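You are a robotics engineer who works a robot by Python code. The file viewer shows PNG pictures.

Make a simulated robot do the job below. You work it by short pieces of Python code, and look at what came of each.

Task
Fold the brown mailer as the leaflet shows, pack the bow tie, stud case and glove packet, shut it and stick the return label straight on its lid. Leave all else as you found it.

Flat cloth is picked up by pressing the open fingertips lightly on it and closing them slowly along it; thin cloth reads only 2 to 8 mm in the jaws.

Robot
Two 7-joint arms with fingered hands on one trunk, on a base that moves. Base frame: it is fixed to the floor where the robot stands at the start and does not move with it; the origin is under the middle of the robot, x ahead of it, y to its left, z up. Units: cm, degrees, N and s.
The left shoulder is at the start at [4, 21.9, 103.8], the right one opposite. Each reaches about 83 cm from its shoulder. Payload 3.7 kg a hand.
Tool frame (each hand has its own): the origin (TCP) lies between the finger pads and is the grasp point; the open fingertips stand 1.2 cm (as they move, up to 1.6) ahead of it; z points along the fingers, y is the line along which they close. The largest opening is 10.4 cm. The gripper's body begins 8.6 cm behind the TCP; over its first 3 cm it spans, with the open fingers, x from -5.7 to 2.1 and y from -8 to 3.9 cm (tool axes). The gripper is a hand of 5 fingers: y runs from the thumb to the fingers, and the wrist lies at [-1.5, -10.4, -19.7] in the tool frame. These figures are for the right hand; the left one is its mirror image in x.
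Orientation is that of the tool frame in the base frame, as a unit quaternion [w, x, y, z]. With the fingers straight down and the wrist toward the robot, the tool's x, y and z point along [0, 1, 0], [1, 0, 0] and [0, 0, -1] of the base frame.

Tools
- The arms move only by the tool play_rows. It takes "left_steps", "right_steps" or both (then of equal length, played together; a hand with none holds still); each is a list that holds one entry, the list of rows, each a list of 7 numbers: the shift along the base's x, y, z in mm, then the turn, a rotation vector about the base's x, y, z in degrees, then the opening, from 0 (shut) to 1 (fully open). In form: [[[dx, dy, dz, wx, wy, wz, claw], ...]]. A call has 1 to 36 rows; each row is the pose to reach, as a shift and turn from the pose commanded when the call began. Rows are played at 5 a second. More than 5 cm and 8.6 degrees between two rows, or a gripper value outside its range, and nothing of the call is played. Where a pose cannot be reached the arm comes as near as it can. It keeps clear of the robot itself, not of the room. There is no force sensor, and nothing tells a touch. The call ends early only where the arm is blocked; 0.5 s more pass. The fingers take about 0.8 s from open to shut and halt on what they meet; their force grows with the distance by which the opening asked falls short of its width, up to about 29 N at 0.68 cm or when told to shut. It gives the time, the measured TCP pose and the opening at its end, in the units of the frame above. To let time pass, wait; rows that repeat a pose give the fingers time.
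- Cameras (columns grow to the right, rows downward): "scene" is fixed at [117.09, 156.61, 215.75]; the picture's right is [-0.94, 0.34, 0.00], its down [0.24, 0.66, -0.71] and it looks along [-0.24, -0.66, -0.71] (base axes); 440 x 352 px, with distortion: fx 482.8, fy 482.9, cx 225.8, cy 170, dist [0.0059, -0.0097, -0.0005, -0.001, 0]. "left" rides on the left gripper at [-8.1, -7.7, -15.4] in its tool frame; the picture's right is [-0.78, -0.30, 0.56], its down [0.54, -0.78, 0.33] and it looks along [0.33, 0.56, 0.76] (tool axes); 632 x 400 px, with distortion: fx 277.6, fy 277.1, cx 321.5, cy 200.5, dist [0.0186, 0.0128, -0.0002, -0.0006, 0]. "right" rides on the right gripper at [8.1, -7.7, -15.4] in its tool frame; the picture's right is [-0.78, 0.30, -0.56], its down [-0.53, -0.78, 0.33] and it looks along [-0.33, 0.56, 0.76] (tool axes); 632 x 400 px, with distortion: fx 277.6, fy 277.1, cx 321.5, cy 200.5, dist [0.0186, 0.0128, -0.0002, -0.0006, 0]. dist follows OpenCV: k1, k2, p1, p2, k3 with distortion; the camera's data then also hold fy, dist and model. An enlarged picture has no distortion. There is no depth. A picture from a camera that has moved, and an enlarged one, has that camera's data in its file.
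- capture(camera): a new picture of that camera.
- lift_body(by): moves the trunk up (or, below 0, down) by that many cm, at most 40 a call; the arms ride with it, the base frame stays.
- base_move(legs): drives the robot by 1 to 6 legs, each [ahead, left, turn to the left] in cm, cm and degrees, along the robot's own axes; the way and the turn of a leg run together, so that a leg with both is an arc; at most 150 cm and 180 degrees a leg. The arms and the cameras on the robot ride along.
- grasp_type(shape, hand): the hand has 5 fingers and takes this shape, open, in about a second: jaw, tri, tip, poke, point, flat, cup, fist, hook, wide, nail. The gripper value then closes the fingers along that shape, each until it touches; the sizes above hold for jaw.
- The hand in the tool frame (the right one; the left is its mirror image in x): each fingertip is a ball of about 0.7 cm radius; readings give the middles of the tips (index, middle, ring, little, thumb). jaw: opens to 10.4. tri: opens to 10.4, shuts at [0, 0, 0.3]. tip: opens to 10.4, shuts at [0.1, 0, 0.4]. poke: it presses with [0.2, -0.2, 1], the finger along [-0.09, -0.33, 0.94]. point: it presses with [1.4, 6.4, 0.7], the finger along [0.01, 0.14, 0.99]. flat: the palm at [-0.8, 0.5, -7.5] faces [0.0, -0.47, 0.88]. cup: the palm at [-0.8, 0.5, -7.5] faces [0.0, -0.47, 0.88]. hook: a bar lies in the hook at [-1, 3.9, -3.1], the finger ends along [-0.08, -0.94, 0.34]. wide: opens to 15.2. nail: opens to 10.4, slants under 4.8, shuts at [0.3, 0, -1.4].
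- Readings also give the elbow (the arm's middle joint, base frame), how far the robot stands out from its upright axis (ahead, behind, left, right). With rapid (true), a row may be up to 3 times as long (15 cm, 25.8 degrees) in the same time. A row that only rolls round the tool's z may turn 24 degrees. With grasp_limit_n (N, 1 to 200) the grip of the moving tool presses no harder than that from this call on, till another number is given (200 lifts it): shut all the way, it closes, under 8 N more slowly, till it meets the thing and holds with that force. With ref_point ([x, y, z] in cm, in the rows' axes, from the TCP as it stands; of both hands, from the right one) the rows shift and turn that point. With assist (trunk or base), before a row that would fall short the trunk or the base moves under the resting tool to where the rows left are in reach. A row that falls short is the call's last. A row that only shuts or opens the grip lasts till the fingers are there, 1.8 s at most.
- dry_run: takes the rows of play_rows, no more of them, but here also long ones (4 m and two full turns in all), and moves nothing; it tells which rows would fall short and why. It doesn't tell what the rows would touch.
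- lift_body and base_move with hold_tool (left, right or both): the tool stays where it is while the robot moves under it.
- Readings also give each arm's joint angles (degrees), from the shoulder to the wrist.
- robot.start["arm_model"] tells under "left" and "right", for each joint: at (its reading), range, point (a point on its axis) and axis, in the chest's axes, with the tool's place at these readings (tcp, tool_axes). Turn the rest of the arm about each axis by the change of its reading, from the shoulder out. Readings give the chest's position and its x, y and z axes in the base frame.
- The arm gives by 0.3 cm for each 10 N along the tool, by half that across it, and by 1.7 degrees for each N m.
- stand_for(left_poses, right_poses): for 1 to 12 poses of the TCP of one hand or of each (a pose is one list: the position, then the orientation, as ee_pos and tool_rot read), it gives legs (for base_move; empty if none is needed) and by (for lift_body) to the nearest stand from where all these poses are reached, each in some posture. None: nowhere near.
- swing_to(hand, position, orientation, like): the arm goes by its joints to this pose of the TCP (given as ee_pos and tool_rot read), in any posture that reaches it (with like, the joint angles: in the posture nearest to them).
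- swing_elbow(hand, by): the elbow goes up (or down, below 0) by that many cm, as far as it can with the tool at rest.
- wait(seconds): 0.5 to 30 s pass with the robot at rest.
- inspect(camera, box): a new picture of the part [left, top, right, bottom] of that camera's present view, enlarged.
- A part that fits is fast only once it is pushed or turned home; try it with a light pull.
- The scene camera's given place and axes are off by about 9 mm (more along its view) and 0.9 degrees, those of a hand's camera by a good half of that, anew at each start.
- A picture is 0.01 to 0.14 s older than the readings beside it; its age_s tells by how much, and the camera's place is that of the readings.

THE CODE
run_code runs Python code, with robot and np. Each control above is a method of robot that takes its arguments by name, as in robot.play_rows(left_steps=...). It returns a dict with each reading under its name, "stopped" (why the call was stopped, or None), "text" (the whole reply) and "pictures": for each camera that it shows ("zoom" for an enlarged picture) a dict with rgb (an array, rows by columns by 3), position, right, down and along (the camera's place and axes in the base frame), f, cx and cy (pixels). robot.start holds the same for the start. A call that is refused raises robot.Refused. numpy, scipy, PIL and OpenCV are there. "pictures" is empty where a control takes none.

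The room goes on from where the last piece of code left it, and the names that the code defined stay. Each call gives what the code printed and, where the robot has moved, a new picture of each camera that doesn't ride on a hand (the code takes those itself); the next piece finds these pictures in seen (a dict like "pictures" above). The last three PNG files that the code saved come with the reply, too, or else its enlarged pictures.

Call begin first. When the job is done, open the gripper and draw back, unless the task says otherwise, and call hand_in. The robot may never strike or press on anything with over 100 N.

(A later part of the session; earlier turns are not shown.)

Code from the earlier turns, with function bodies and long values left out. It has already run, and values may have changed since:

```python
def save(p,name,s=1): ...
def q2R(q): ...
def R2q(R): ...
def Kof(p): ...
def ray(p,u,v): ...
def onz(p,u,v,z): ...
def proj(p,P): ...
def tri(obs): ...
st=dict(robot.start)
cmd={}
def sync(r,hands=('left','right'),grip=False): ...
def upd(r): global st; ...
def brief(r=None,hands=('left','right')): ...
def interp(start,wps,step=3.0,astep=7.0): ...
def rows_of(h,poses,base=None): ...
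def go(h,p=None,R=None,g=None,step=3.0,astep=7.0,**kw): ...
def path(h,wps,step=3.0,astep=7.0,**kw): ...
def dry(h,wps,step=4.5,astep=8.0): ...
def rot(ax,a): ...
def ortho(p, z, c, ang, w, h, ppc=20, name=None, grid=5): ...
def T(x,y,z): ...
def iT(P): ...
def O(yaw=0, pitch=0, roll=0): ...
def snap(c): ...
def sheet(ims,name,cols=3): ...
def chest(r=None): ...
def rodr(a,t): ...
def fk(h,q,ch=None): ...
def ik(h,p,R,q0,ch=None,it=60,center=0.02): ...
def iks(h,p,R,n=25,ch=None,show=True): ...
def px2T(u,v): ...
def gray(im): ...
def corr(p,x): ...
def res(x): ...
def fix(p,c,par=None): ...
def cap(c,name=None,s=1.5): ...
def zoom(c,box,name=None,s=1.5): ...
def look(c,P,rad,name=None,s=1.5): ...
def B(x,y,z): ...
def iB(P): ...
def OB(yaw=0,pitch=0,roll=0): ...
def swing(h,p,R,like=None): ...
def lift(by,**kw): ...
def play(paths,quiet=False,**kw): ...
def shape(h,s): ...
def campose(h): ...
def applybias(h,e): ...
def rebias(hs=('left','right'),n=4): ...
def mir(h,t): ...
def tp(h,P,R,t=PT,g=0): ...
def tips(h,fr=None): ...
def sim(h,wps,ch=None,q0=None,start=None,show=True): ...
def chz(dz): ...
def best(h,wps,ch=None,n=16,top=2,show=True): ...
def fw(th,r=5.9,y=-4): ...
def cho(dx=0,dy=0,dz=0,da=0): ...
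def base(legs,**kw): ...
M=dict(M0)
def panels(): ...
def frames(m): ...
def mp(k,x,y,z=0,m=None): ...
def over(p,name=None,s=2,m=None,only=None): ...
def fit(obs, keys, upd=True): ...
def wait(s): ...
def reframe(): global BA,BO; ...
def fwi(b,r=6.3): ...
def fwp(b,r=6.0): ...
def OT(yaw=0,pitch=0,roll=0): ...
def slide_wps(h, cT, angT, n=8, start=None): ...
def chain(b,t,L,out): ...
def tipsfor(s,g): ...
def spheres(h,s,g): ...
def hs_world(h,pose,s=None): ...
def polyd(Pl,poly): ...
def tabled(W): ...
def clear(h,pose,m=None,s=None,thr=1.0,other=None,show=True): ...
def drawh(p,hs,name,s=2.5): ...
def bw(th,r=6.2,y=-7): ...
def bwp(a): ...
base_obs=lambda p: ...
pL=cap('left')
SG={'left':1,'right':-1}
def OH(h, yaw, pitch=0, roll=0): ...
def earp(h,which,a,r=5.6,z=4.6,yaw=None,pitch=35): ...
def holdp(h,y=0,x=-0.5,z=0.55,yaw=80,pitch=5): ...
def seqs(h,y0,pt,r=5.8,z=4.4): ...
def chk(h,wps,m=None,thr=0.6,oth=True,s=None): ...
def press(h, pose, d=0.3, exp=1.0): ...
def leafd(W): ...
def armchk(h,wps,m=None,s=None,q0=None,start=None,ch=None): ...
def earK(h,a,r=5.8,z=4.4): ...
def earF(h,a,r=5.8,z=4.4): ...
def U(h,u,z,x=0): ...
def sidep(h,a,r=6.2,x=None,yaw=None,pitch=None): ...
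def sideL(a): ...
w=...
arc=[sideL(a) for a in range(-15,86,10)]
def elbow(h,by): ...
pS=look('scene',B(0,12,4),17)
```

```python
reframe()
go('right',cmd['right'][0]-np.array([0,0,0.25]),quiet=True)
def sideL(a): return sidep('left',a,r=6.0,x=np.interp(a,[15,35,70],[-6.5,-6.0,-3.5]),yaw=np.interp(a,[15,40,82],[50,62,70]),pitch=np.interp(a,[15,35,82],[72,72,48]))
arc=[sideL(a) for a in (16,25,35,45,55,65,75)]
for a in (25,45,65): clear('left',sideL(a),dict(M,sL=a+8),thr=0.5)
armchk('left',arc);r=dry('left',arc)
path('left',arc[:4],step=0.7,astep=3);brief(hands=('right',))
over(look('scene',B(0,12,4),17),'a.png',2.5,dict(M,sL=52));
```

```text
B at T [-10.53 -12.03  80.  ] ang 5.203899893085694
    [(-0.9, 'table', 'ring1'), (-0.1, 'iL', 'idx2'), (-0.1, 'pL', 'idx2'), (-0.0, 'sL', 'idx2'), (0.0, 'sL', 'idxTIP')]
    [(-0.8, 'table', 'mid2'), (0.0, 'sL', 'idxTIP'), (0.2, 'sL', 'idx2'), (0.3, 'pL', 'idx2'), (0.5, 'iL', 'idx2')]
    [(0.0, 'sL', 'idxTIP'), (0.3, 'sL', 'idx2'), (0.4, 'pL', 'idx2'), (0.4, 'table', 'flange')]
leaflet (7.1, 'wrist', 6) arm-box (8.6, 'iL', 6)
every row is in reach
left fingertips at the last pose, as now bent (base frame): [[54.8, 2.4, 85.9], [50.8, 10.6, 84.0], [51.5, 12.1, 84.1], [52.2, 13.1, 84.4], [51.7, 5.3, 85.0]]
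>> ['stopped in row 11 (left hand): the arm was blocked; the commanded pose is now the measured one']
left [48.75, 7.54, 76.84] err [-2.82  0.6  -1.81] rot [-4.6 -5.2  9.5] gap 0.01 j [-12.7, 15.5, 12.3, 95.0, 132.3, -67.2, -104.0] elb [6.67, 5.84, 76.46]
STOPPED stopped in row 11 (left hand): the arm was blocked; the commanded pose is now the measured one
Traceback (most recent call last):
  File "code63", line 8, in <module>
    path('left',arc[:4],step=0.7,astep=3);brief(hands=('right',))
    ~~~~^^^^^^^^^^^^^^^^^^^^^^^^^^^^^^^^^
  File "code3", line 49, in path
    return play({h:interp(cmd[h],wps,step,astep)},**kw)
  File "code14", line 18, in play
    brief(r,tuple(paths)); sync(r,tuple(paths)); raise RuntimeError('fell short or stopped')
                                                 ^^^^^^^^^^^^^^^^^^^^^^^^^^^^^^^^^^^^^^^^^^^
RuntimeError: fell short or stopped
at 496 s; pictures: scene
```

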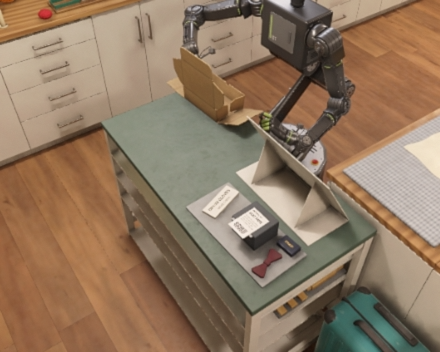

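```python
brief();print(tips('left'),st['left_fingertips']);clear('left',(np.array(st['left_ee_pos']),q2R(st['left_tool_rot']),0))
over(look('scene',B(0,12,4),17),'a.png',2.5,dict(M,sL=25));cap('left','l.png');
```

```text
left [48.75, 7.54, 76.84] err [0. 0. 0.] rot [0. 0. 0.] gap 0.01 j [-12.7, 15.5, 12.3, 95.0, 132.3, -67.2, -104.0] elb [6.67, 5.84, 76.46]
right [63.99, -14.12, 80.19] err [-0.05  0.03  0.54] rot [ 1.4 -0.2 -0.4] gap 0.01 j [71.8, 43.1, -79.3, 97.6, 100.6, -52.6, -36.7] elb [57.1, -53.4, 99.51]
STOPPED stopped in row 11 (left hand): the arm was blocked; the commanded pose is now the measured one
[[ -7.72  18.27   2.9 ]
 [-10.29  25.53  -2.29]
 [ -9.36  26.95  -2.32]
 [ -8.59  27.95  -2.16]
 [-10.19  20.71   0.45]] [[-1.36, 6.28, -0.07], [0.92, -0.74, -5.7], [2.51, -0.93, -6.26], [3.73, -0.86, -6.64], [-1.88, 2.97, -2.68]]
    [(-0.6, 'sL', 'idxTIP'), (-0.4, 'table', 'lit1'), (-0.3, 'pL', 'idxTIP'), (-0.3, 'sL', 'idx2'), (-0.0, 'pL', 'idx2'), (0.1, 'iL', 'idx2'), (0.2, 'iL', 'idxTIP')]
at 496 s; pictures: a.png, l.png
```

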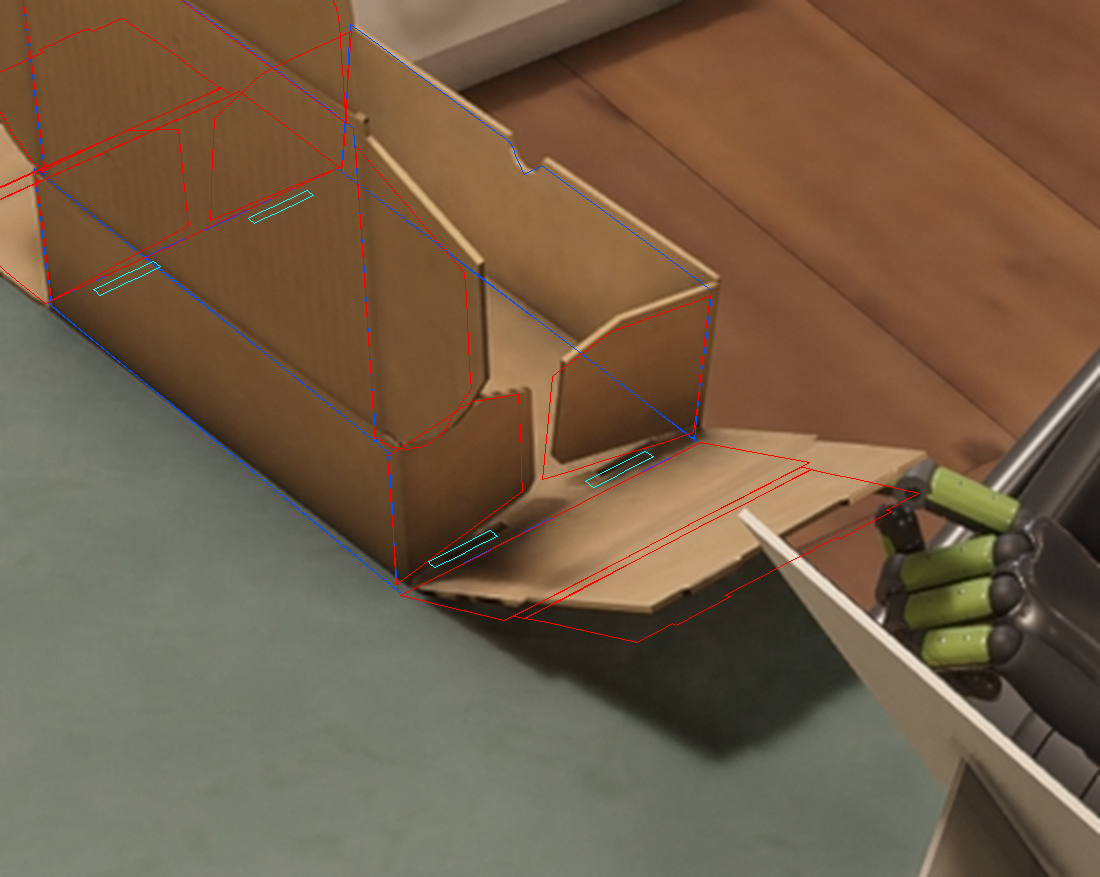

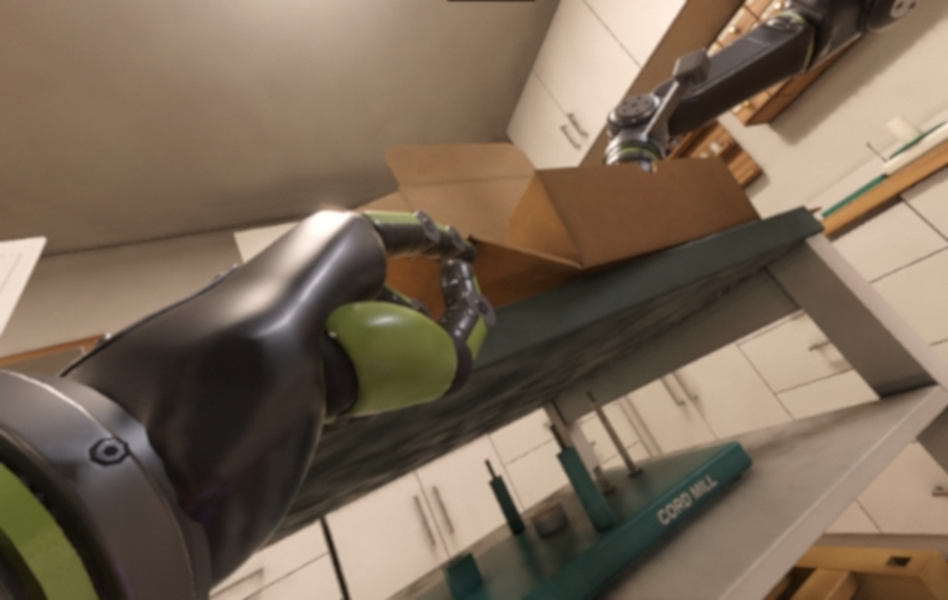

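```python
def safe(h,wps,ms=None,allow=(),thr=0.25,tthr=0.5,skip=0,s=None,run=True,**kw):
    # ms: model dict or function(fraction index)->model; allow: part-name prefixes that may touch the mailer
    o='left' if h=='right' else 'right';bad=[];s0=cmd[h];k=0
    for wi,w_ in enumerate(wps):
        ps=interp(s0,[w_],1.5,8);s0=ps[-1]
        for j,p in enumerate(ps):
            k+=1
            if k<=skip: continue
            m=ms(wi,(j+1)/len(ps)) if callable(ms) else (ms or M)
            for d,a,b in clear(h,p,m,s,max(thr,tthr),other=(tuple(cmd[o]),),show=False):
                if a=='table':
                    if d<tthr and not any(b.startswith(x) for x in allow if x.endswith('TIP')): bad.append((wi,d,a,b))
                elif a.startswith('other'):
                    if d<1.2: bad.append((wi,d,a,b))
                elif d<thr and not b.startswith(tuple(allow) or ('~',)): bad.append((wi,d,a,b))
            W,r,N=hs_world(h,p,s);d=leafd(W)-r
            if d.min()<2.5: bad.append((wi,round(float(d.min()),1),'leaflet',N[d.argmin()]))
    if bad: raise RuntimeError('unsafe '+str(sorted(bad,key=lambda b:b[1])[:8]))
    ps=interp(cmd[h],wps,4.5,8)
    if len(ps)>36: ps=[ps[int(round(i))] for i in np.linspace(0,len(ps)-1,36)]
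    r=robot.dry_run(**{h+'_steps':[rows_of(h,ps)]})
    if 'every row' not in r['text']: raise RuntimeError(r['text'])
    if run: return path(h,wps,**kw)
def sideL(a): return sidep('left',a,r=6.2,x=np.interp(a,[25,50,75],[-7.1,-6.7,-4.5]),yaw=np.interp(a,[25,50,82],[45,52,70]),pitch=np.interp(a,[25,50,82],[58,54,45]))
A=[25,35,45,55]
safe('left',[sideL(a) for a in A],lambda i,t:dict(M,sL=A[i]+8),allow=('idx',),skip=2,step=0.7,astep=3);brief(hands=('right',))
over(look('scene',B(0,12,4),17),'a.png',2.5,dict(M,sL=62));
```

```text
left [49.89, 6.67, 80.28] err [0.49 0.05 0.01] rot [-0.3  1.7 -2.4] gap 9.6 j [-11.6, 35.4, 4.1, 113.8, 114.5, -47.8, -73.5] elb [4.68, 15.99, 81.01]
right [64.17, -14.09, 80.11] err [0.13 0.06 0.46] rot [ 1.2  0.1 -0.4] gap 9.62 j [71.8, 43.1, -79.3, 97.5, 100.7, -52.7, -36.7] elb [57.12, -53.38, 99.2]
at 498 s; pictures: scene, a.png
```

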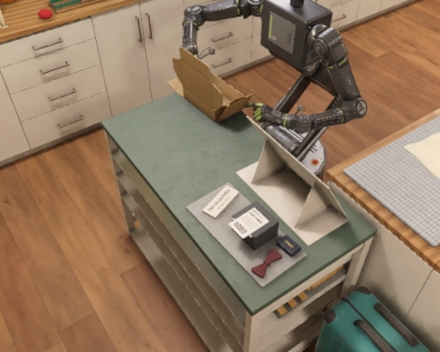

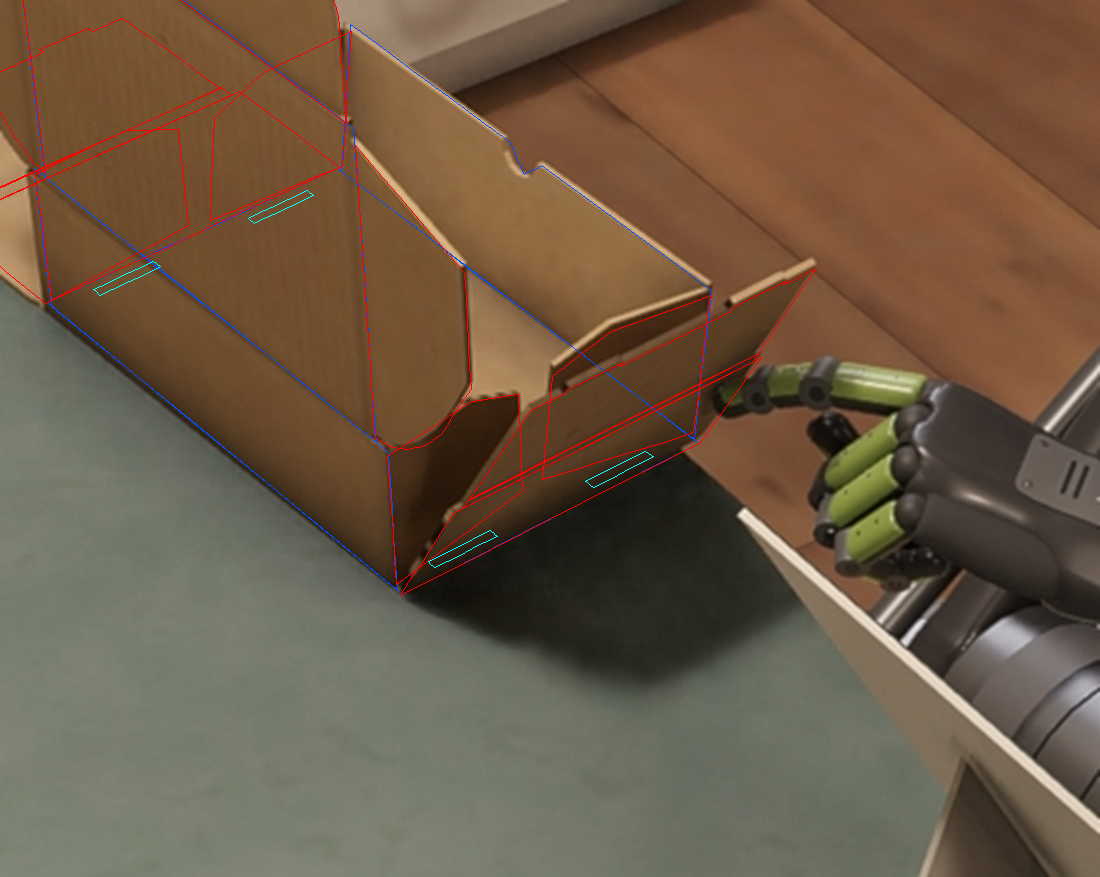

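```python
path('left',[tp('left',U('left',-7.5,3.0,-8),OH('left',52,45)),tp('left',U('left',-11,4.0,-10),OH('left',60,40))],step=1.5);rebias('left',2)
pS=look('scene',B(0,12,4),17);over(pS,'a.png',2.5,dict(M,sL=35))
```

```text
left [43.54, 13.19, 80.15] err [ 0.56 -0.08  0.2 ] rot [-0.   1.8 -1.7] gap 0.01 j [-19.1, 48.0, 16.4, 112.8, 118.7, -59.2, -70.2] elb [1.48, 20.16, 86.59]
bias left [ 0.6   0.04  0.04 -0.1   1.82 -1.64]
at 503 s; pictures: scene, a.png
```

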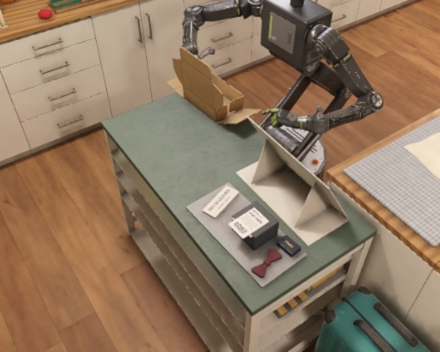

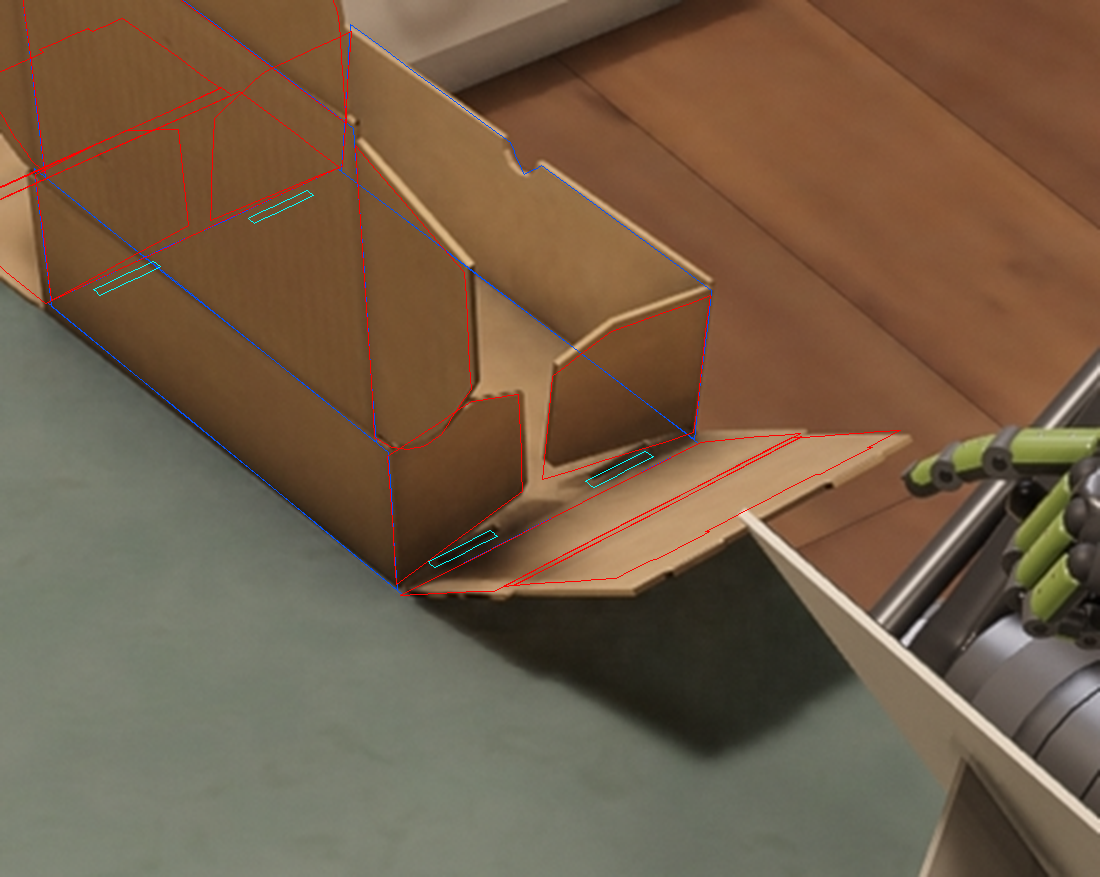

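```python
M['sL']=33
def sp(h,a,r,x,yaw,pitch): return sidep(h,a,r,x,yaw,pitch)
A=[22,30,45,60,75]
w=[sp('left',22,11,-9,52,52)]+[sp('left',a,11,-5,np.interp(a,[22,75],[52,62]),np.interp(a,[22,75],[52,40])) for a in A]
safe('left',w,lambda i,t:dict(M,sL=max(33,([22]+A)[i]+4.5)),allow=('idx',),step=1,astep=4)
w=[sp('left',55,11,-5,60,42),sp('left',38,11,-5,60,45),sp('left',38,6.2,-3.5,62,48)]
safe('left',w,lambda i,t:dict(M,sL=[75-20*t,55,50][i]),allow=('idx',),skip=1,step=1.5,astep=4)
over(look('scene',B(0,12,4),17),'b.png',2.5,dict(M,sL=52))
A=[50,60,70,80]
safe('left',[sp('left',a,6.0,-2.5,66,45) for a in A],lambda i,t:dict(M,sL=A[i]+8),allow=('idx',),step=0.7,astep=4);brief(hands=('right',))
over(look('scene',B(0,12,4),17),'a.png',2.5,dict(M,sL=88));over(cap('right'),'r.png',1.5,dict(M,sL=88));
```

```text
left [50.47, 7.3, 86.71] err [-0.06 -0.   -0.07] rot [-0.3  0.3 -0.2] gap 0.01 j [1.3, 52.9, -1.9, 120.2, 108.6, -46.9, -50.1] elb [8.03, 24.03, 87.11]
left [51.79, 9.21, 79.39] err [ 0.06 -0.1   0.05] rot [-0.3  0.2 -0.1] gap 0.01 j [-2.3, 39.4, 0.0, 104.5, 117.3, -54.4, -75.0] elb [8.51, 18.72, 81.86]
left [53.89, 6.25, 81.59] err [-0.16 -0.07 -0.06] rot [-0.2  0.2 -0.2] gap 9.61 j [6.3, 40.8, -7.5, 106.6, 111.7, -53.6, -66.0] elb [11.73, 20.46, 82.8]
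right [64.11, -13.99, 80.15] err [0.07 0.16 0.5 ] rot [ 1.3  0.2 -0.3] gap 9.57 j [71.9, 43.1, -79.3, 97.5, 100.9, -52.8, -36.7] elb [57.25, -53.51, 98.95]
at 513 s; pictures: scene, b.png, a.png, r.png
```

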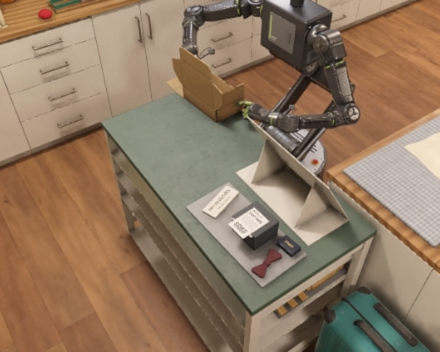

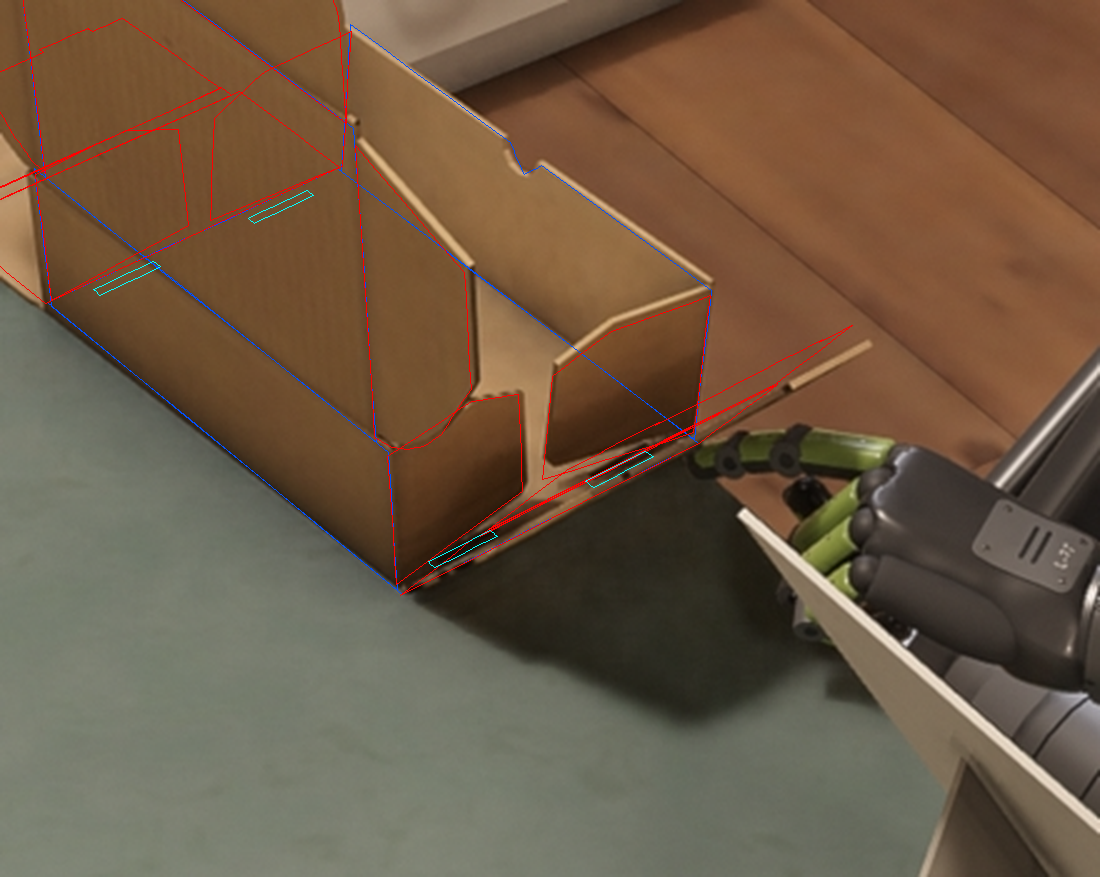

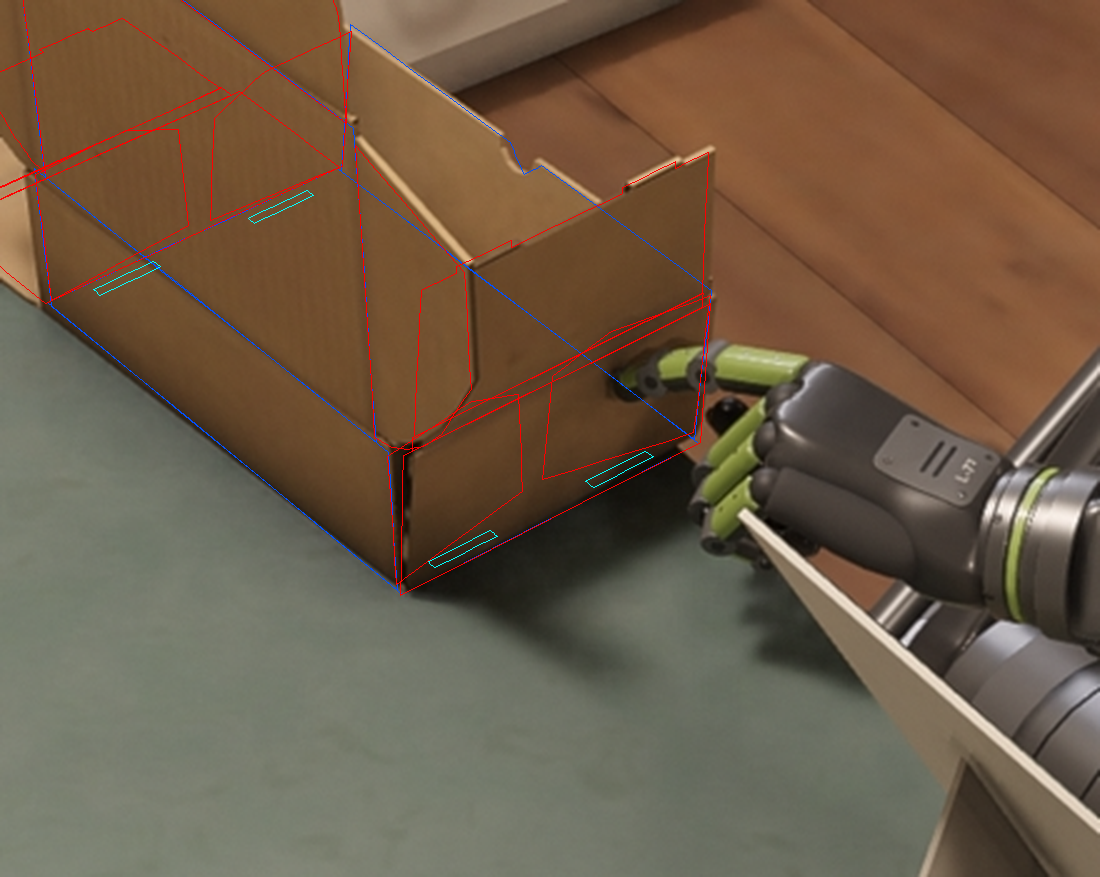

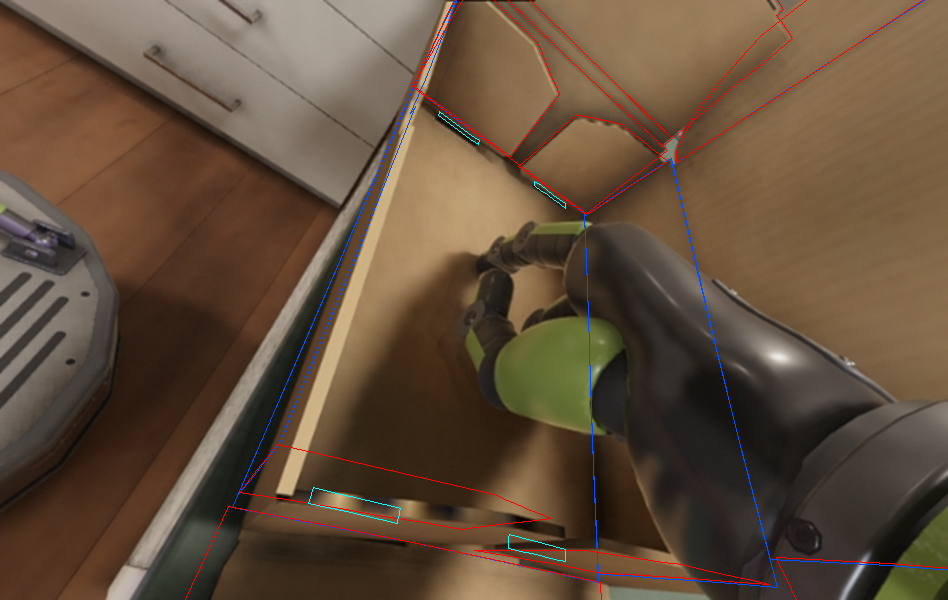

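```python
M['y']=-0.25;reframe()
path('left',[sp('left',82.5,6.0,-2.5,66,45)],step=0.5);wait(30);brief()
path('left',[sp('left',60,6.0,-2.5,66,45),sp('left',45,8,-2.5,66,42)],step=1,quiet=True)
pS=look('scene',B(0,8,6),17);over(pS,'a.png',2.5,dict(M,sL=72));
```

```text
B at T [-10.51 -12.28  80.  ] ang 5.203899893085694
left [53.98, 5.88, 81.55] err [-0.23  0.04 -0.14] rot [-0.3  0.1 -0.4] gap 0.0 j [6.7, 40.4, -8.2, 106.7, 111.1, -53.2, -65.8] elb [11.84, 20.0, 82.92]
left [54.0, 5.9, 81.54] err [-0.21  0.06 -0.15] rot [-0.3  0.1 -0.4] gap 0.0 j [6.7, 40.4, -8.2, 106.8, 111.0, -53.1, -65.7] elb [12.0, 20.45, 82.64]
right [63.99, -14.03, 80.1] err [-0.05  0.12  0.45] rot [ 1.2  0.2 -0.3] gap 9.62 j [71.8, 43.0, -79.3, 97.5, 100.8, -52.7, -36.6] elb [57.25, -53.51, 98.95]
at 545 s; pictures: scene, a.png
```

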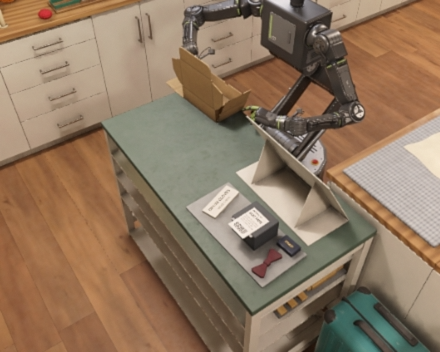

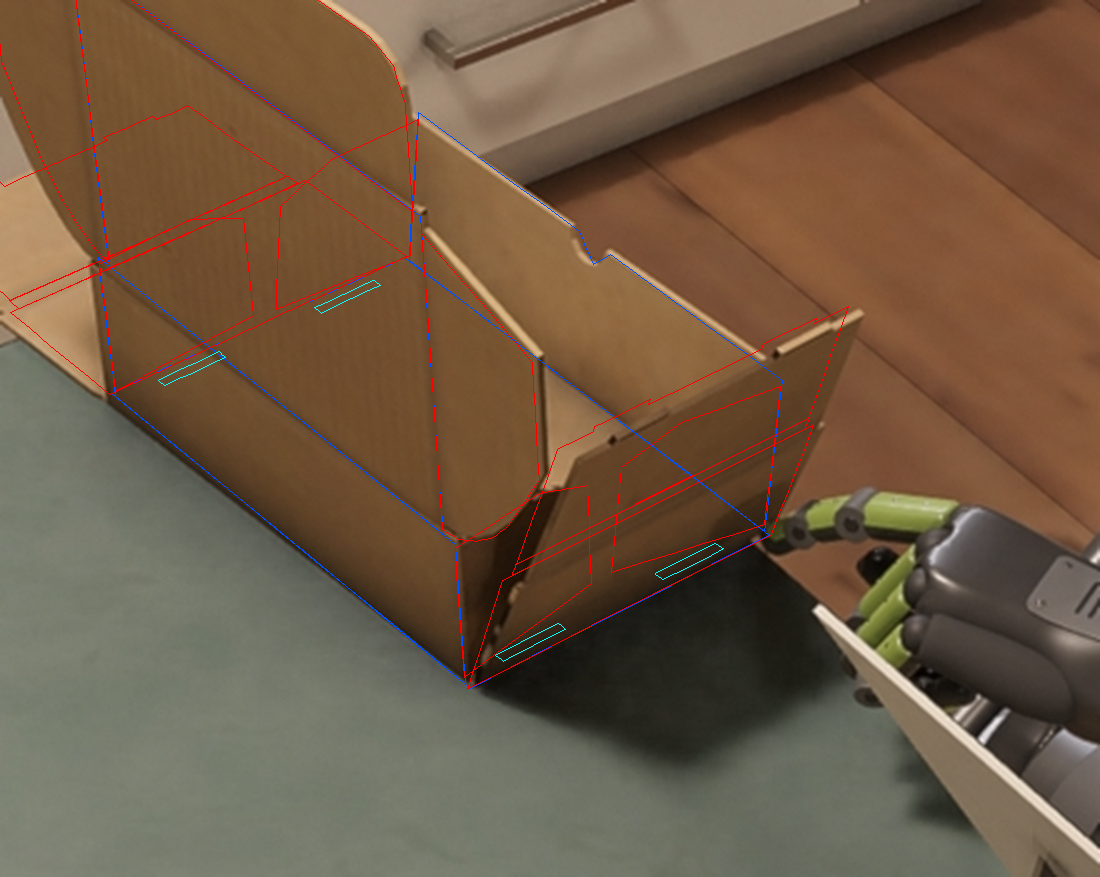

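```python
M['sL']=69;M['F']=86
for yaw,pt,x,y in ((20,-15,1,-1),(35,-15,1,-2),(45,-10,0.5,-2),(30,-5,3,-2)):
    Hp=holdp('left',y=y,x=x,z=1,yaw=yaw,pitch=pt);print(yaw,pt);clear('left',Hp,dict(M,sR=90),thr=2.0)
    best('left',[holdp('left',y=y,x=x,z=14,yaw=yaw,pitch=pt),Hp],top=2)
def sideR(a): return sidep('right',a,r=6.6,x=np.interp(a,[0,40,75],[-6.6,-6.3,-3]),yaw=np.interp(a,[0,40,82],[45,52,70]),pitch=np.interp(a,[0,40,82],[70,62,45]))
for a in (-25,-8,10,30,50,70,82): print(a,end='');clear('right',sideR(a),dict(M,sR=max(0,a+8)),thr=0.8)
```

```text
20 -15
    [(-0.1, 'base', 'idxTIP'), (0.3, 'table', 'idxTIP'), (0.5, 'base', 'idx2'), (2.0, 'F', 'thumb1')]
  score 37 [ 112.   22.  -95.  103.  -89.   78. -117.] -> [  98.   21. -103.  107. -107.   70. -109.] elb [-29.  20. 118.]
35 -15
    [(-0.1, 'base', 'idxTIP'), (0.3, 'table', 'idxTIP'), (0.5, 'base', 'idx2')]
  score 36 [ 108.   23.  -92.  100.  -88.   76. -136.] -> [  96.   23. -101.  104. -104.   66. -130.] elb [-28.  21. 116.]
45 -10
    [(-0.1, 'base', 'idxTIP'), (0.3, 'table', 'idxTIP'), (0.5, 'base', 'idx2')]
  score 26 [ 104.   28.  -89.  104.  -91.   72. -146.] -> [  94.   28. -101.  107. -107.   59. -140.] elb [-29.  23. 114.]
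30 -5
    [(-0.1, 'base', 'idxTIP'), (0.3, 'table', 'idxTIP'), (0.5, 'base', 'idx2')]
  score 34 [ 107.   26.  -94.  108. -100.   70. -124.] -> [  94.   26. -103.  109. -120.   61. -116.] elb [-29.  23. 115.]
-25    [(0.7, 'table', 'idxTIP')]
-8    [(-0.6, 'pR', 'idx2'), (-0.5, 'sR', 'idx2'), (-0.4, 'iR', 'idx2'), (0.1, 'sR', 'idxTIP'), (0.2, 'pR', 'idxTIP'), (0.7, 'iR', 'idxTIP')]
10    [(-0.4, 'iR', 'idx2'), (-0.4, 'pR', 'idx2'), (-0.2, 'sR', 'idx2'), (0.1, 'sR', 'idxTIP'), (0.3, 'pR', 'idxTIP'), (0.7, 'iR', 'idxTIP')]
30    [(-0.1, 'iR', 'idx2'), (-0.0, 'pR', 'idx2'), (0.0, 'sR', 'idx2'), (0.1, 'sR', 'idxTIP'), (0.3, 'pR', 'idxTIP'), (0.7, 'iR', 'idxTIP')]
50    [(0.1, 'sR', 'idxTIP'), (0.2, 'pR', 'idx2'), (0.2, 'pR', 'idxTIP'), (0.2, 'sR', 'idx2'), (0.3, 'iR', 'idx2'), (0.7, 'iR', 'idxTIP')]
70    [(0.1, 'sR', 'idxTIP'), (0.2, 'pR', 'idxTIP'), (0.3, 'pR', 'idx2'), (0.3, 'sR', 'idx2'), (0.5, 'iR', 'idx2'), (0.7, 'iR', 'idxTIP')]
82    [(0.1, 'sR', 'idxTIP'), (0.2, 'pR', 'idxTIP'), (0.4, 'pR', 'idx2'), (0.4, 'sR', 'idx2'), (0.6, 'eFR', 'idxTIP'), (0.6, 'iR', 'idx2'), (0.7, 'iR', 'idxTIP')]
at 545 s; pictures: none, as the robot has not moved
```

```python
safe('right',[holdp('right',y=1.5,z=13),tp('right',B(-6,-22,16),OH('right',70,15))],allow=('idxTIP','idx'));rebias('right',2)
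safe('left',[tp('left',B(-8,24,10),OH('left',60,30)),tp('left',B(-8,20,19),OH('left',55,10))])
elbow('left',15)
def H2(h,z=0.5,y=2,x=1): return holdp(h,y=-SG[h]*y,x=x,z=z,yaw=35,pitch=-15)
safe('left',[H2('left',18),H2('left',2.2)],allow=('idxTIP','idx'));rebias('left',2)
pL=cap('left');over(pL,'l.png',1.5);over(cap('right'),'r.png',1.5);
```

```text
right [65.61, -38.25, 94.99] err [-0.03  0.06  0.62] rot [ 0.9  0.  -0.2] gap 9.62 j [74.2, 84.9, -64.6, 104.5, 133.3, -66.3, -56.0] elb [42.9, -69.9, 105.99]
bias right [ 0.01  0.12  0.46  0.87  0.01 -0.24]
left [44.01, 11.44, 97.93] err [-0.4  -0.11  0.02] rot [-0.5  0.1 -0.3] gap 9.59 j [-10.0, 97.9, 25.6, 127.8, 119.1, -51.9, -17.6] elb [6.42, 29.8, 111.29]
left [44.06, 11.35, 98.02] err [-0.35 -0.2   0.11] rot [-0.4  0.1 -0.4] gap 9.59 j [3.5, 127.9, -5.3, 127.5, 163.1, -30.4, -56.6] elb [6.63, 23.5, 125.94]
Traceback (most recent call last):
  File "code70", line 6, in <module>
    safe('left',[H2('left',18),H2('left',2.2)],allow=('idxTIP','idx'));rebias('left',2)
    ~~~~^^^^^^^^^^^^^^^^^^^^^^^^^^^^^^^^^^^^^^^^^^^^^^^^^^^^^^^^^^^^^^
  File "code65", line 23, in safe
    if 'every row' not in r['text']: raise RuntimeError(r['text'])
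                                     ^^^^^^^^^^^^^^^^^^^^^^^^^^^^^
RuntimeError: left hand would fall short: row 6, 7, 8, 9, 10 (row 6: joint 1, 2 at its end (1 is at the shoulder); short by 4.4 cm and 6.0 degrees; another posture of the arm reaches the last pose; with assist the robot looks for a place from which the rows are in reach)
left fingertips at the last pose, as now bent (base frame): [[64.2, -11.1, 82.2], [59.8, -7.3, 89.5], [60.2, -5.9, 90.0], [60.6, -4.7, 90.4], [61.8, -10.8, 85.7]]
at 554 s; pictures: scene
```

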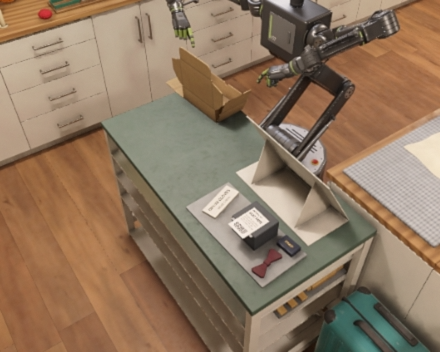

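```python
elbow('left',-25)
safe('left',[tp('left',B(-3,8,19),OH('left',55,5))])
elbow('left',14)
```

```text
left [44.06, 11.53, 98.0] err [-0.35 -0.02  0.09] rot [-0.5  0.1 -0.3] gap 9.59 j [-38.9, 94.6, 57.6, 127.3, 116.0, -56.6, -14.9] elb [7.08, 30.35, 109.07]
left [52.95, 1.79, 98.5] err [-0.08 -0.11  0.05] rot [-0.2  0.1 -0.1] gap 9.59 j [-44.3, 126.6, 58.0, 121.0, 112.0, -41.2, 5.3] elb [20.11, 27.66, 119.72]
left [52.83, 2.02, 98.45] err [-0.2   0.12 -0.  ] rot [-0.2  0.1 -0.1] gap 9.59 j [-21.2, 145.9, 24.7, 121.0, 158.8, -20.9, -32.7] elb [18.98, 19.23, 130.57]
at 560 s; pictures: scene
```

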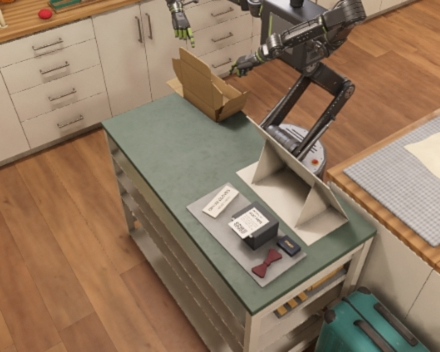

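```python
elbow('left',-12)
safe('left',[tp('left',B(-10,24,23),OH('left',55,10))])
p,Rr,_=cmd['left'];q,e,P=ik('left',p,Rr,[70,85,-55,125,116,-55,-20]);print(q,e)
q0=np.array(st['left_joint angles']);print([np.round(iB(fk('left',q0+(q-q0)*t)[0])) for t in (0,.25,.5,.75,1)])
```

```text
left [52.8, 1.99, 98.46] err [-0.23  0.09  0.01] rot [-0.3  0.1 -0. ] gap 9.59 j [-46.1, 125.9, 60.4, 121.0, 110.8, -42.6, 6.1] elb [20.19, 27.43, 119.21]
left [40.78, 14.67, 101.98] err [-0.43  0.    0.07] rot [-0.2  0.  -0. ] gap 9.59 j [-31.9, 89.0, 61.8, 123.3, 121.3, -70.2, -17.8] elb [5.05, 29.72, 106.45]
[ 76.83  90.98 -48.13 122.83 121.91 -68.97 -18.98] 3.36181615477808e-14
[array([-13.,  30.,  22.]), array([-13.,  29.,  22.]), array([-13.,  29.,  22.]), array([-12.,  30.,  22.]), array([-12.,  30.,  22.])]
at 564 s; pictures: scene
```

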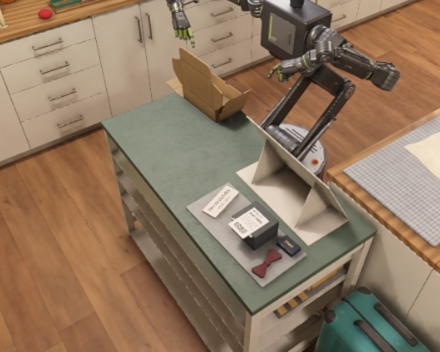

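```python
swing('left',p,Rr,like=[85,88,-58,123,121,-69,-18])
safe('left',[tp('left',B(-4,10,21),OH('left',45,0)),H2('left',18),H2('left',2.2)],allow=('idxTIP','idx'));rebias('left',2)
pL=cap('left');over(pL,'l.png',1.5);over(cap('right'),'r.png',1.5);
```

```text
left [41.16, 14.56, 101.96] err [-0.05 -0.11  0.05] rot [-0.2  0.  -0. ] gap 9.59 j [-32.1, 89.7, 61.4, 123.0, 121.2, -69.4, -17.9] elb [5.46, 29.94, 106.81]
>> ['stopped in row 17 (left hand): the arm was blocked; the commanded pose is now the measured one']
left [56.82, -5.36, 99.96] err [-2.08  2.67 16.13] rot [-3.3 -4.9 -2.5] gap 9.59 j [-65.0, 147.7, 90.0, 105.9, 98.3, -73.9, 39.4] elb [33.04, 22.16, 116.92]
STOPPED stopped in row 17 (left hand): the arm was blocked; the commanded pose is now the measured one
Traceback (most recent call last):
  File "code73", line 3, in <module>
    safe('left',[tp('left',B(-4,10,21),OH('left',45,0)),H2('left',18),H2('left',2.2)],allow=('idxTIP','idx'));rebias('left',2)
    ~~~~^^^^^^^^^^^^^^^^^^^^^^^^^^^^^^^^^^^^^^^^^^^^^^^^^^^^^^^^^^^^^^^^^^^^^^^^^^^^^^^^^^^^^^^^^^^^^^^^^^^^^
  File "code65", line 24, in safe
    if run: return path(h,wps,**kw)
                   ~~~~^^^^^^^^^^^^
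  File "code3", line 49, in path
    return play({h:interp(cmd[h],wps,step,astep)},**kw)
  File "code14", line 18, in play
    brief(r,tuple(paths)); sync(r,tuple(paths)); raise RuntimeError('fell short or stopped')
                                                 ^^^^^^^^^^^^^^^^^^^^^^^^^^^^^^^^^^^^^^^^^^^
RuntimeError: fell short or stopped
at 574 s; pictures: scene
```

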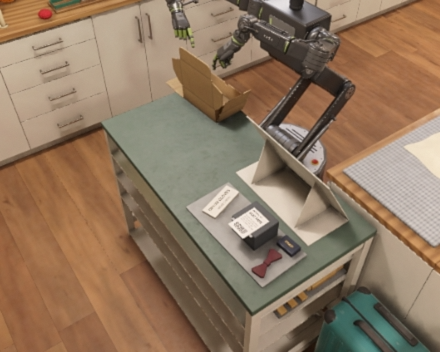

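```python
print(tips('left')[0]);clear('left',tuple(cmd['left']),thr=4)
over(look('scene',B(0,0,12),24),'a.png',2)
safe('left',[tp('left',B(-4,10,22),OH('left',45,0)),tp('left',B(-12,22,26),OH('left',45,5))])
p,Rr,_=tp('left',B(-10,22,27),OH('left',30,0))
for o in iks('left',p,Rr): pass
```

```text
[-0.38  1.   19.05]
    []
left [39.06, 11.35, 105.53] err [-0.09  0.01  0.08] rot [ 0.1 -0.   0. ] gap 9.59 j [-34.7, 95.6, 77.6, 128.0, 118.4, -77.3, 6.3] elb [6.55, 30.25, 109.02]
margin 17 [ -3. 109.  44. 127. 118. -73.  22.] elbow(T) [-56.  37. 117.]
margin 17 [ -33.  104.   78.  127.  -67.   82. -153.] elbow(T) [-53.  39. 113.]
margin 17 [ 108.   74.  -58.  127.  -72.   92. -149.] elbow(T) [-49.  39. 110.]
margin 1 [ 21. 146.  -0. 127. -23.  43. 165.] elbow(T) [-65.  25. 130.]
at 577 s; pictures: scene, a.png
```

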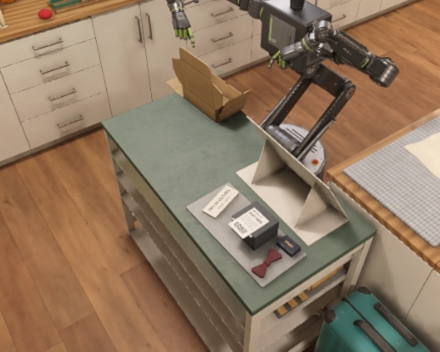

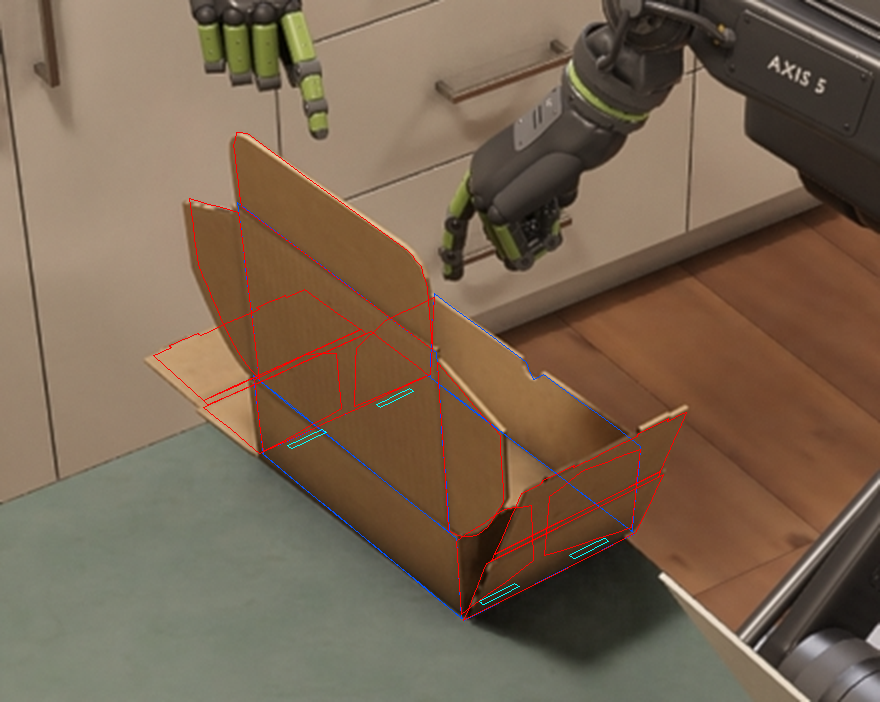

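```python
p,Rr,_=tp('left',B(-7,17,28),OH('left',30,0));q,e,P=ik('left',p,Rr,[108,70,-60,120,108,-92,31]);print(q,e)
q0=np.array(st['left_joint angles']);print([np.round(iB(fk('left',q0+(q-q0)*t)[0])) for t in (0,.25,.5,.75,1)])
r=swing('left',p,Rr,like=q);print([l for l in r['text'].split('\n') if not l.startswith(('left_','right_'))])
```

```text
[114.96  62.8  -67.34 123.37 103.94 -89.51  37.05] 2.8321061874796567e-14
[array([-16.,  27.,  26.]), array([-15.,  30.,  25.]), array([-14.,  28.,  25.]), array([-13.,  24.,  26.]), array([-12.,  21.,  28.])]
left [44.69, 6.87, 107.99] err [ 0.05  0.04 -0.01] rot [ 0.1  0.1 -0.1] gap 9.59 j [112.7, 61.7, -64.1, 123.3, 103.5, -91.2, 37.8] elb [19.13, 29.87, 112.39]
['time_s: 582.1', 'trunk travel left (down, up): [-28.8, 18.3]', 'robot x, y, heading: [17.0, -22.44, 19.2]', 'stands out: [46.3, 40.4, 56.1, 59.4]', 'chest position: [17.47, -22.66, 104.97]', 'chest axes: [[0.9451, 0.3268, -0.0004], [-0.3268, 0.9451, 0.0005], [0.0006, -0.0004, 1.0]]']
at 582 s; pictures: scene
```

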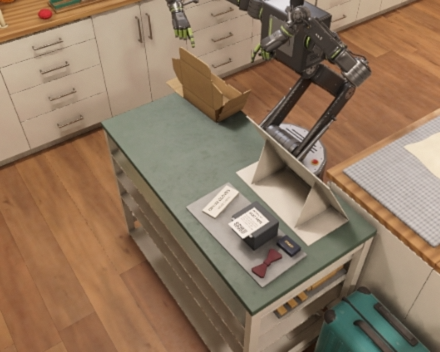

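```python
safe('left',[tp('left',B(-2,4,22),OH('left',35,-5)),H2('left',16),H2('left',2.2)],allow=('idxTIP','idx'));rebias(n=2)
press('left',H2('left',0.45))
pL=cap('left');over(pL,'l.png',1.5);over(cap('right'),'r.png',1.5)
def sideR(a): return sidep('right',a,r=np.interp(a,[0,50],[7.0,6.0]),x=np.interp(a,[0,75],[-4.5,-2.5]),yaw=np.interp(a,[0,82],[55,66]),pitch=np.interp(a,[0,15,45,82],[88,85,65,45]))
for a in (-25,-8,10,30,50,70,82): print(a,end='');clear('right',sideR(a),dict(M,sR=max(0,a+7)),thr=1.0)
w=[tp('right',B(-14,-26,6),OH('right',60,45)),tp('right',B(-14,-22,-3.5),OH('right',55,80)),sideR(-28)]
sim('right',w+[sideR(a) for a in (0,40,82)]);dry('right',w+[sideR(a) for a in (0,40,82)]);best('right',w+[sideR(a) for a in (0,40,82)]);
```

```text
left [59.04, -8.15, 83.87] err [ 0.14 -0.12  0.04] rot [0.  0.2 0.1] gap 9.59 j [90.8, 23.6, -90.2, 103.8, 74.8, -74.6, 47.5] elb [38.67, 19.68, 105.83]
bias left [ 0.19 -0.09  0.11  0.01  0.18  0.1 ]
bias right [ 0.03 -0.05 -0.09  0.23  0.05  0.01]
press left e0 -0.03 now 0.23 [ 0.78 -1.79  0.81]
-25    [(0.9, 'table', 'idxTIP')]
-8    [(-0.4, 'iR', 'idx2'), (-0.1, 'pR', 'idx2'), (0.1, 'sR', 'idx2'), (0.2, 'pR', 'idxTIP'), (0.2, 'sR', 'idxTIP'), (0.5, 'iR', 'idxTIP')]
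10    [(-0.1, 'iR', 'idx2'), (-0.0, 'pR', 'idx2'), (0.0, 'sR', 'idx2'), (0.0, 'sR', 'idxTIP'), (0.1, 'pR', 'idxTIP'), (0.5, 'iR', 'idxTIP')]
30    [(0.0, 'pR', 'idx2'), (0.0, 'sR', 'idx2'), (-0.0, 'sR', 'idxTIP'), (0.1, 'iR', 'idx2'), (0.2, 'pR', 'idxTIP'), (0.8, 'iR', 'idxTIP')]
50    [(-0.1, 'sR', 'idxTIP'), (0.1, 'sR', 'idx2'), (0.2, 'pR', 'idx2'), (0.3, 'iR', 'idx2'), (0.5, 'pR', 'idxTIP')]
70    [(-0.1, 'sR', 'idxTIP'), (0.2, 'sR', 'idx2'), (0.3, 'pR', 'idx2'), (0.5, 'pR', 'idxTIP'), (0.6, 'iR', 'idx2')]
82    [(-0.1, 'sR', 'idxTIP'), (0.2, 'sR', 'idx2'), (0.4, 'pR', 'idx2'), (0.5, 'eFR', 'idxTIP'), (0.5, 'pR', 'idxTIP'), (0.7, 'iR', 'idx2'), (0.9, 'eFR', 'idx2')]
[ 126.  115. -145.  107.  160.  -57. -103.] e 0.0 m 2 elb [-58. -66.  97.] wr [-30. -64.  88.]
[ 163.  146. -146.   85.  144.  -86. -112.] e 18.1 m 1 elb [-56. -55.  80.] wr [-30. -69.  78.]
[ 169.  146. -146.   78.  143.  -82. -113.] e 25.6 m 1 elb [-53. -55.  80.] wr [-29. -70.  77.]
[ 169.  146. -146.   83.  145.  -78. -111.] e 23.7 m 1 elb [-53. -55.  80.] wr [-28. -69.  79.]
[ 169.  146. -146.   97.  129.  -69.  -89.] e 18.1 m 1 elb [-53. -55.  80.] wr [-27. -65.  85.]
[ 169.  125. -146.  115.  127.  -49.  -73.] e 24.2 m 1 elb [-51. -62.  88.] wr [-25. -60. 102.]
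every row is in reach
right fingertips at the last pose, as now bent (base frame): [[64.5, -22.3, 86.1], [66.2, -31.3, 85.3], [67.6, -32.0, 85.4], [68.8, -32.4, 85.9], [63.8, -26.3, 85.9]]
  score 28 [-30.  45.  35. 107. -49.  72. 101.] -> [ 16.  64. -29. 103. -34.  42.  92.] elb [-59. -60.  85.]
  score 26 [ 40. 101. -83. 107.  18.  56.  43.] -> [ 44.  73. -67. 103.  -6.  37.  70.] elb [-51. -67. 108.]
at 589 s; pictures: scene, l.png, r.png
```

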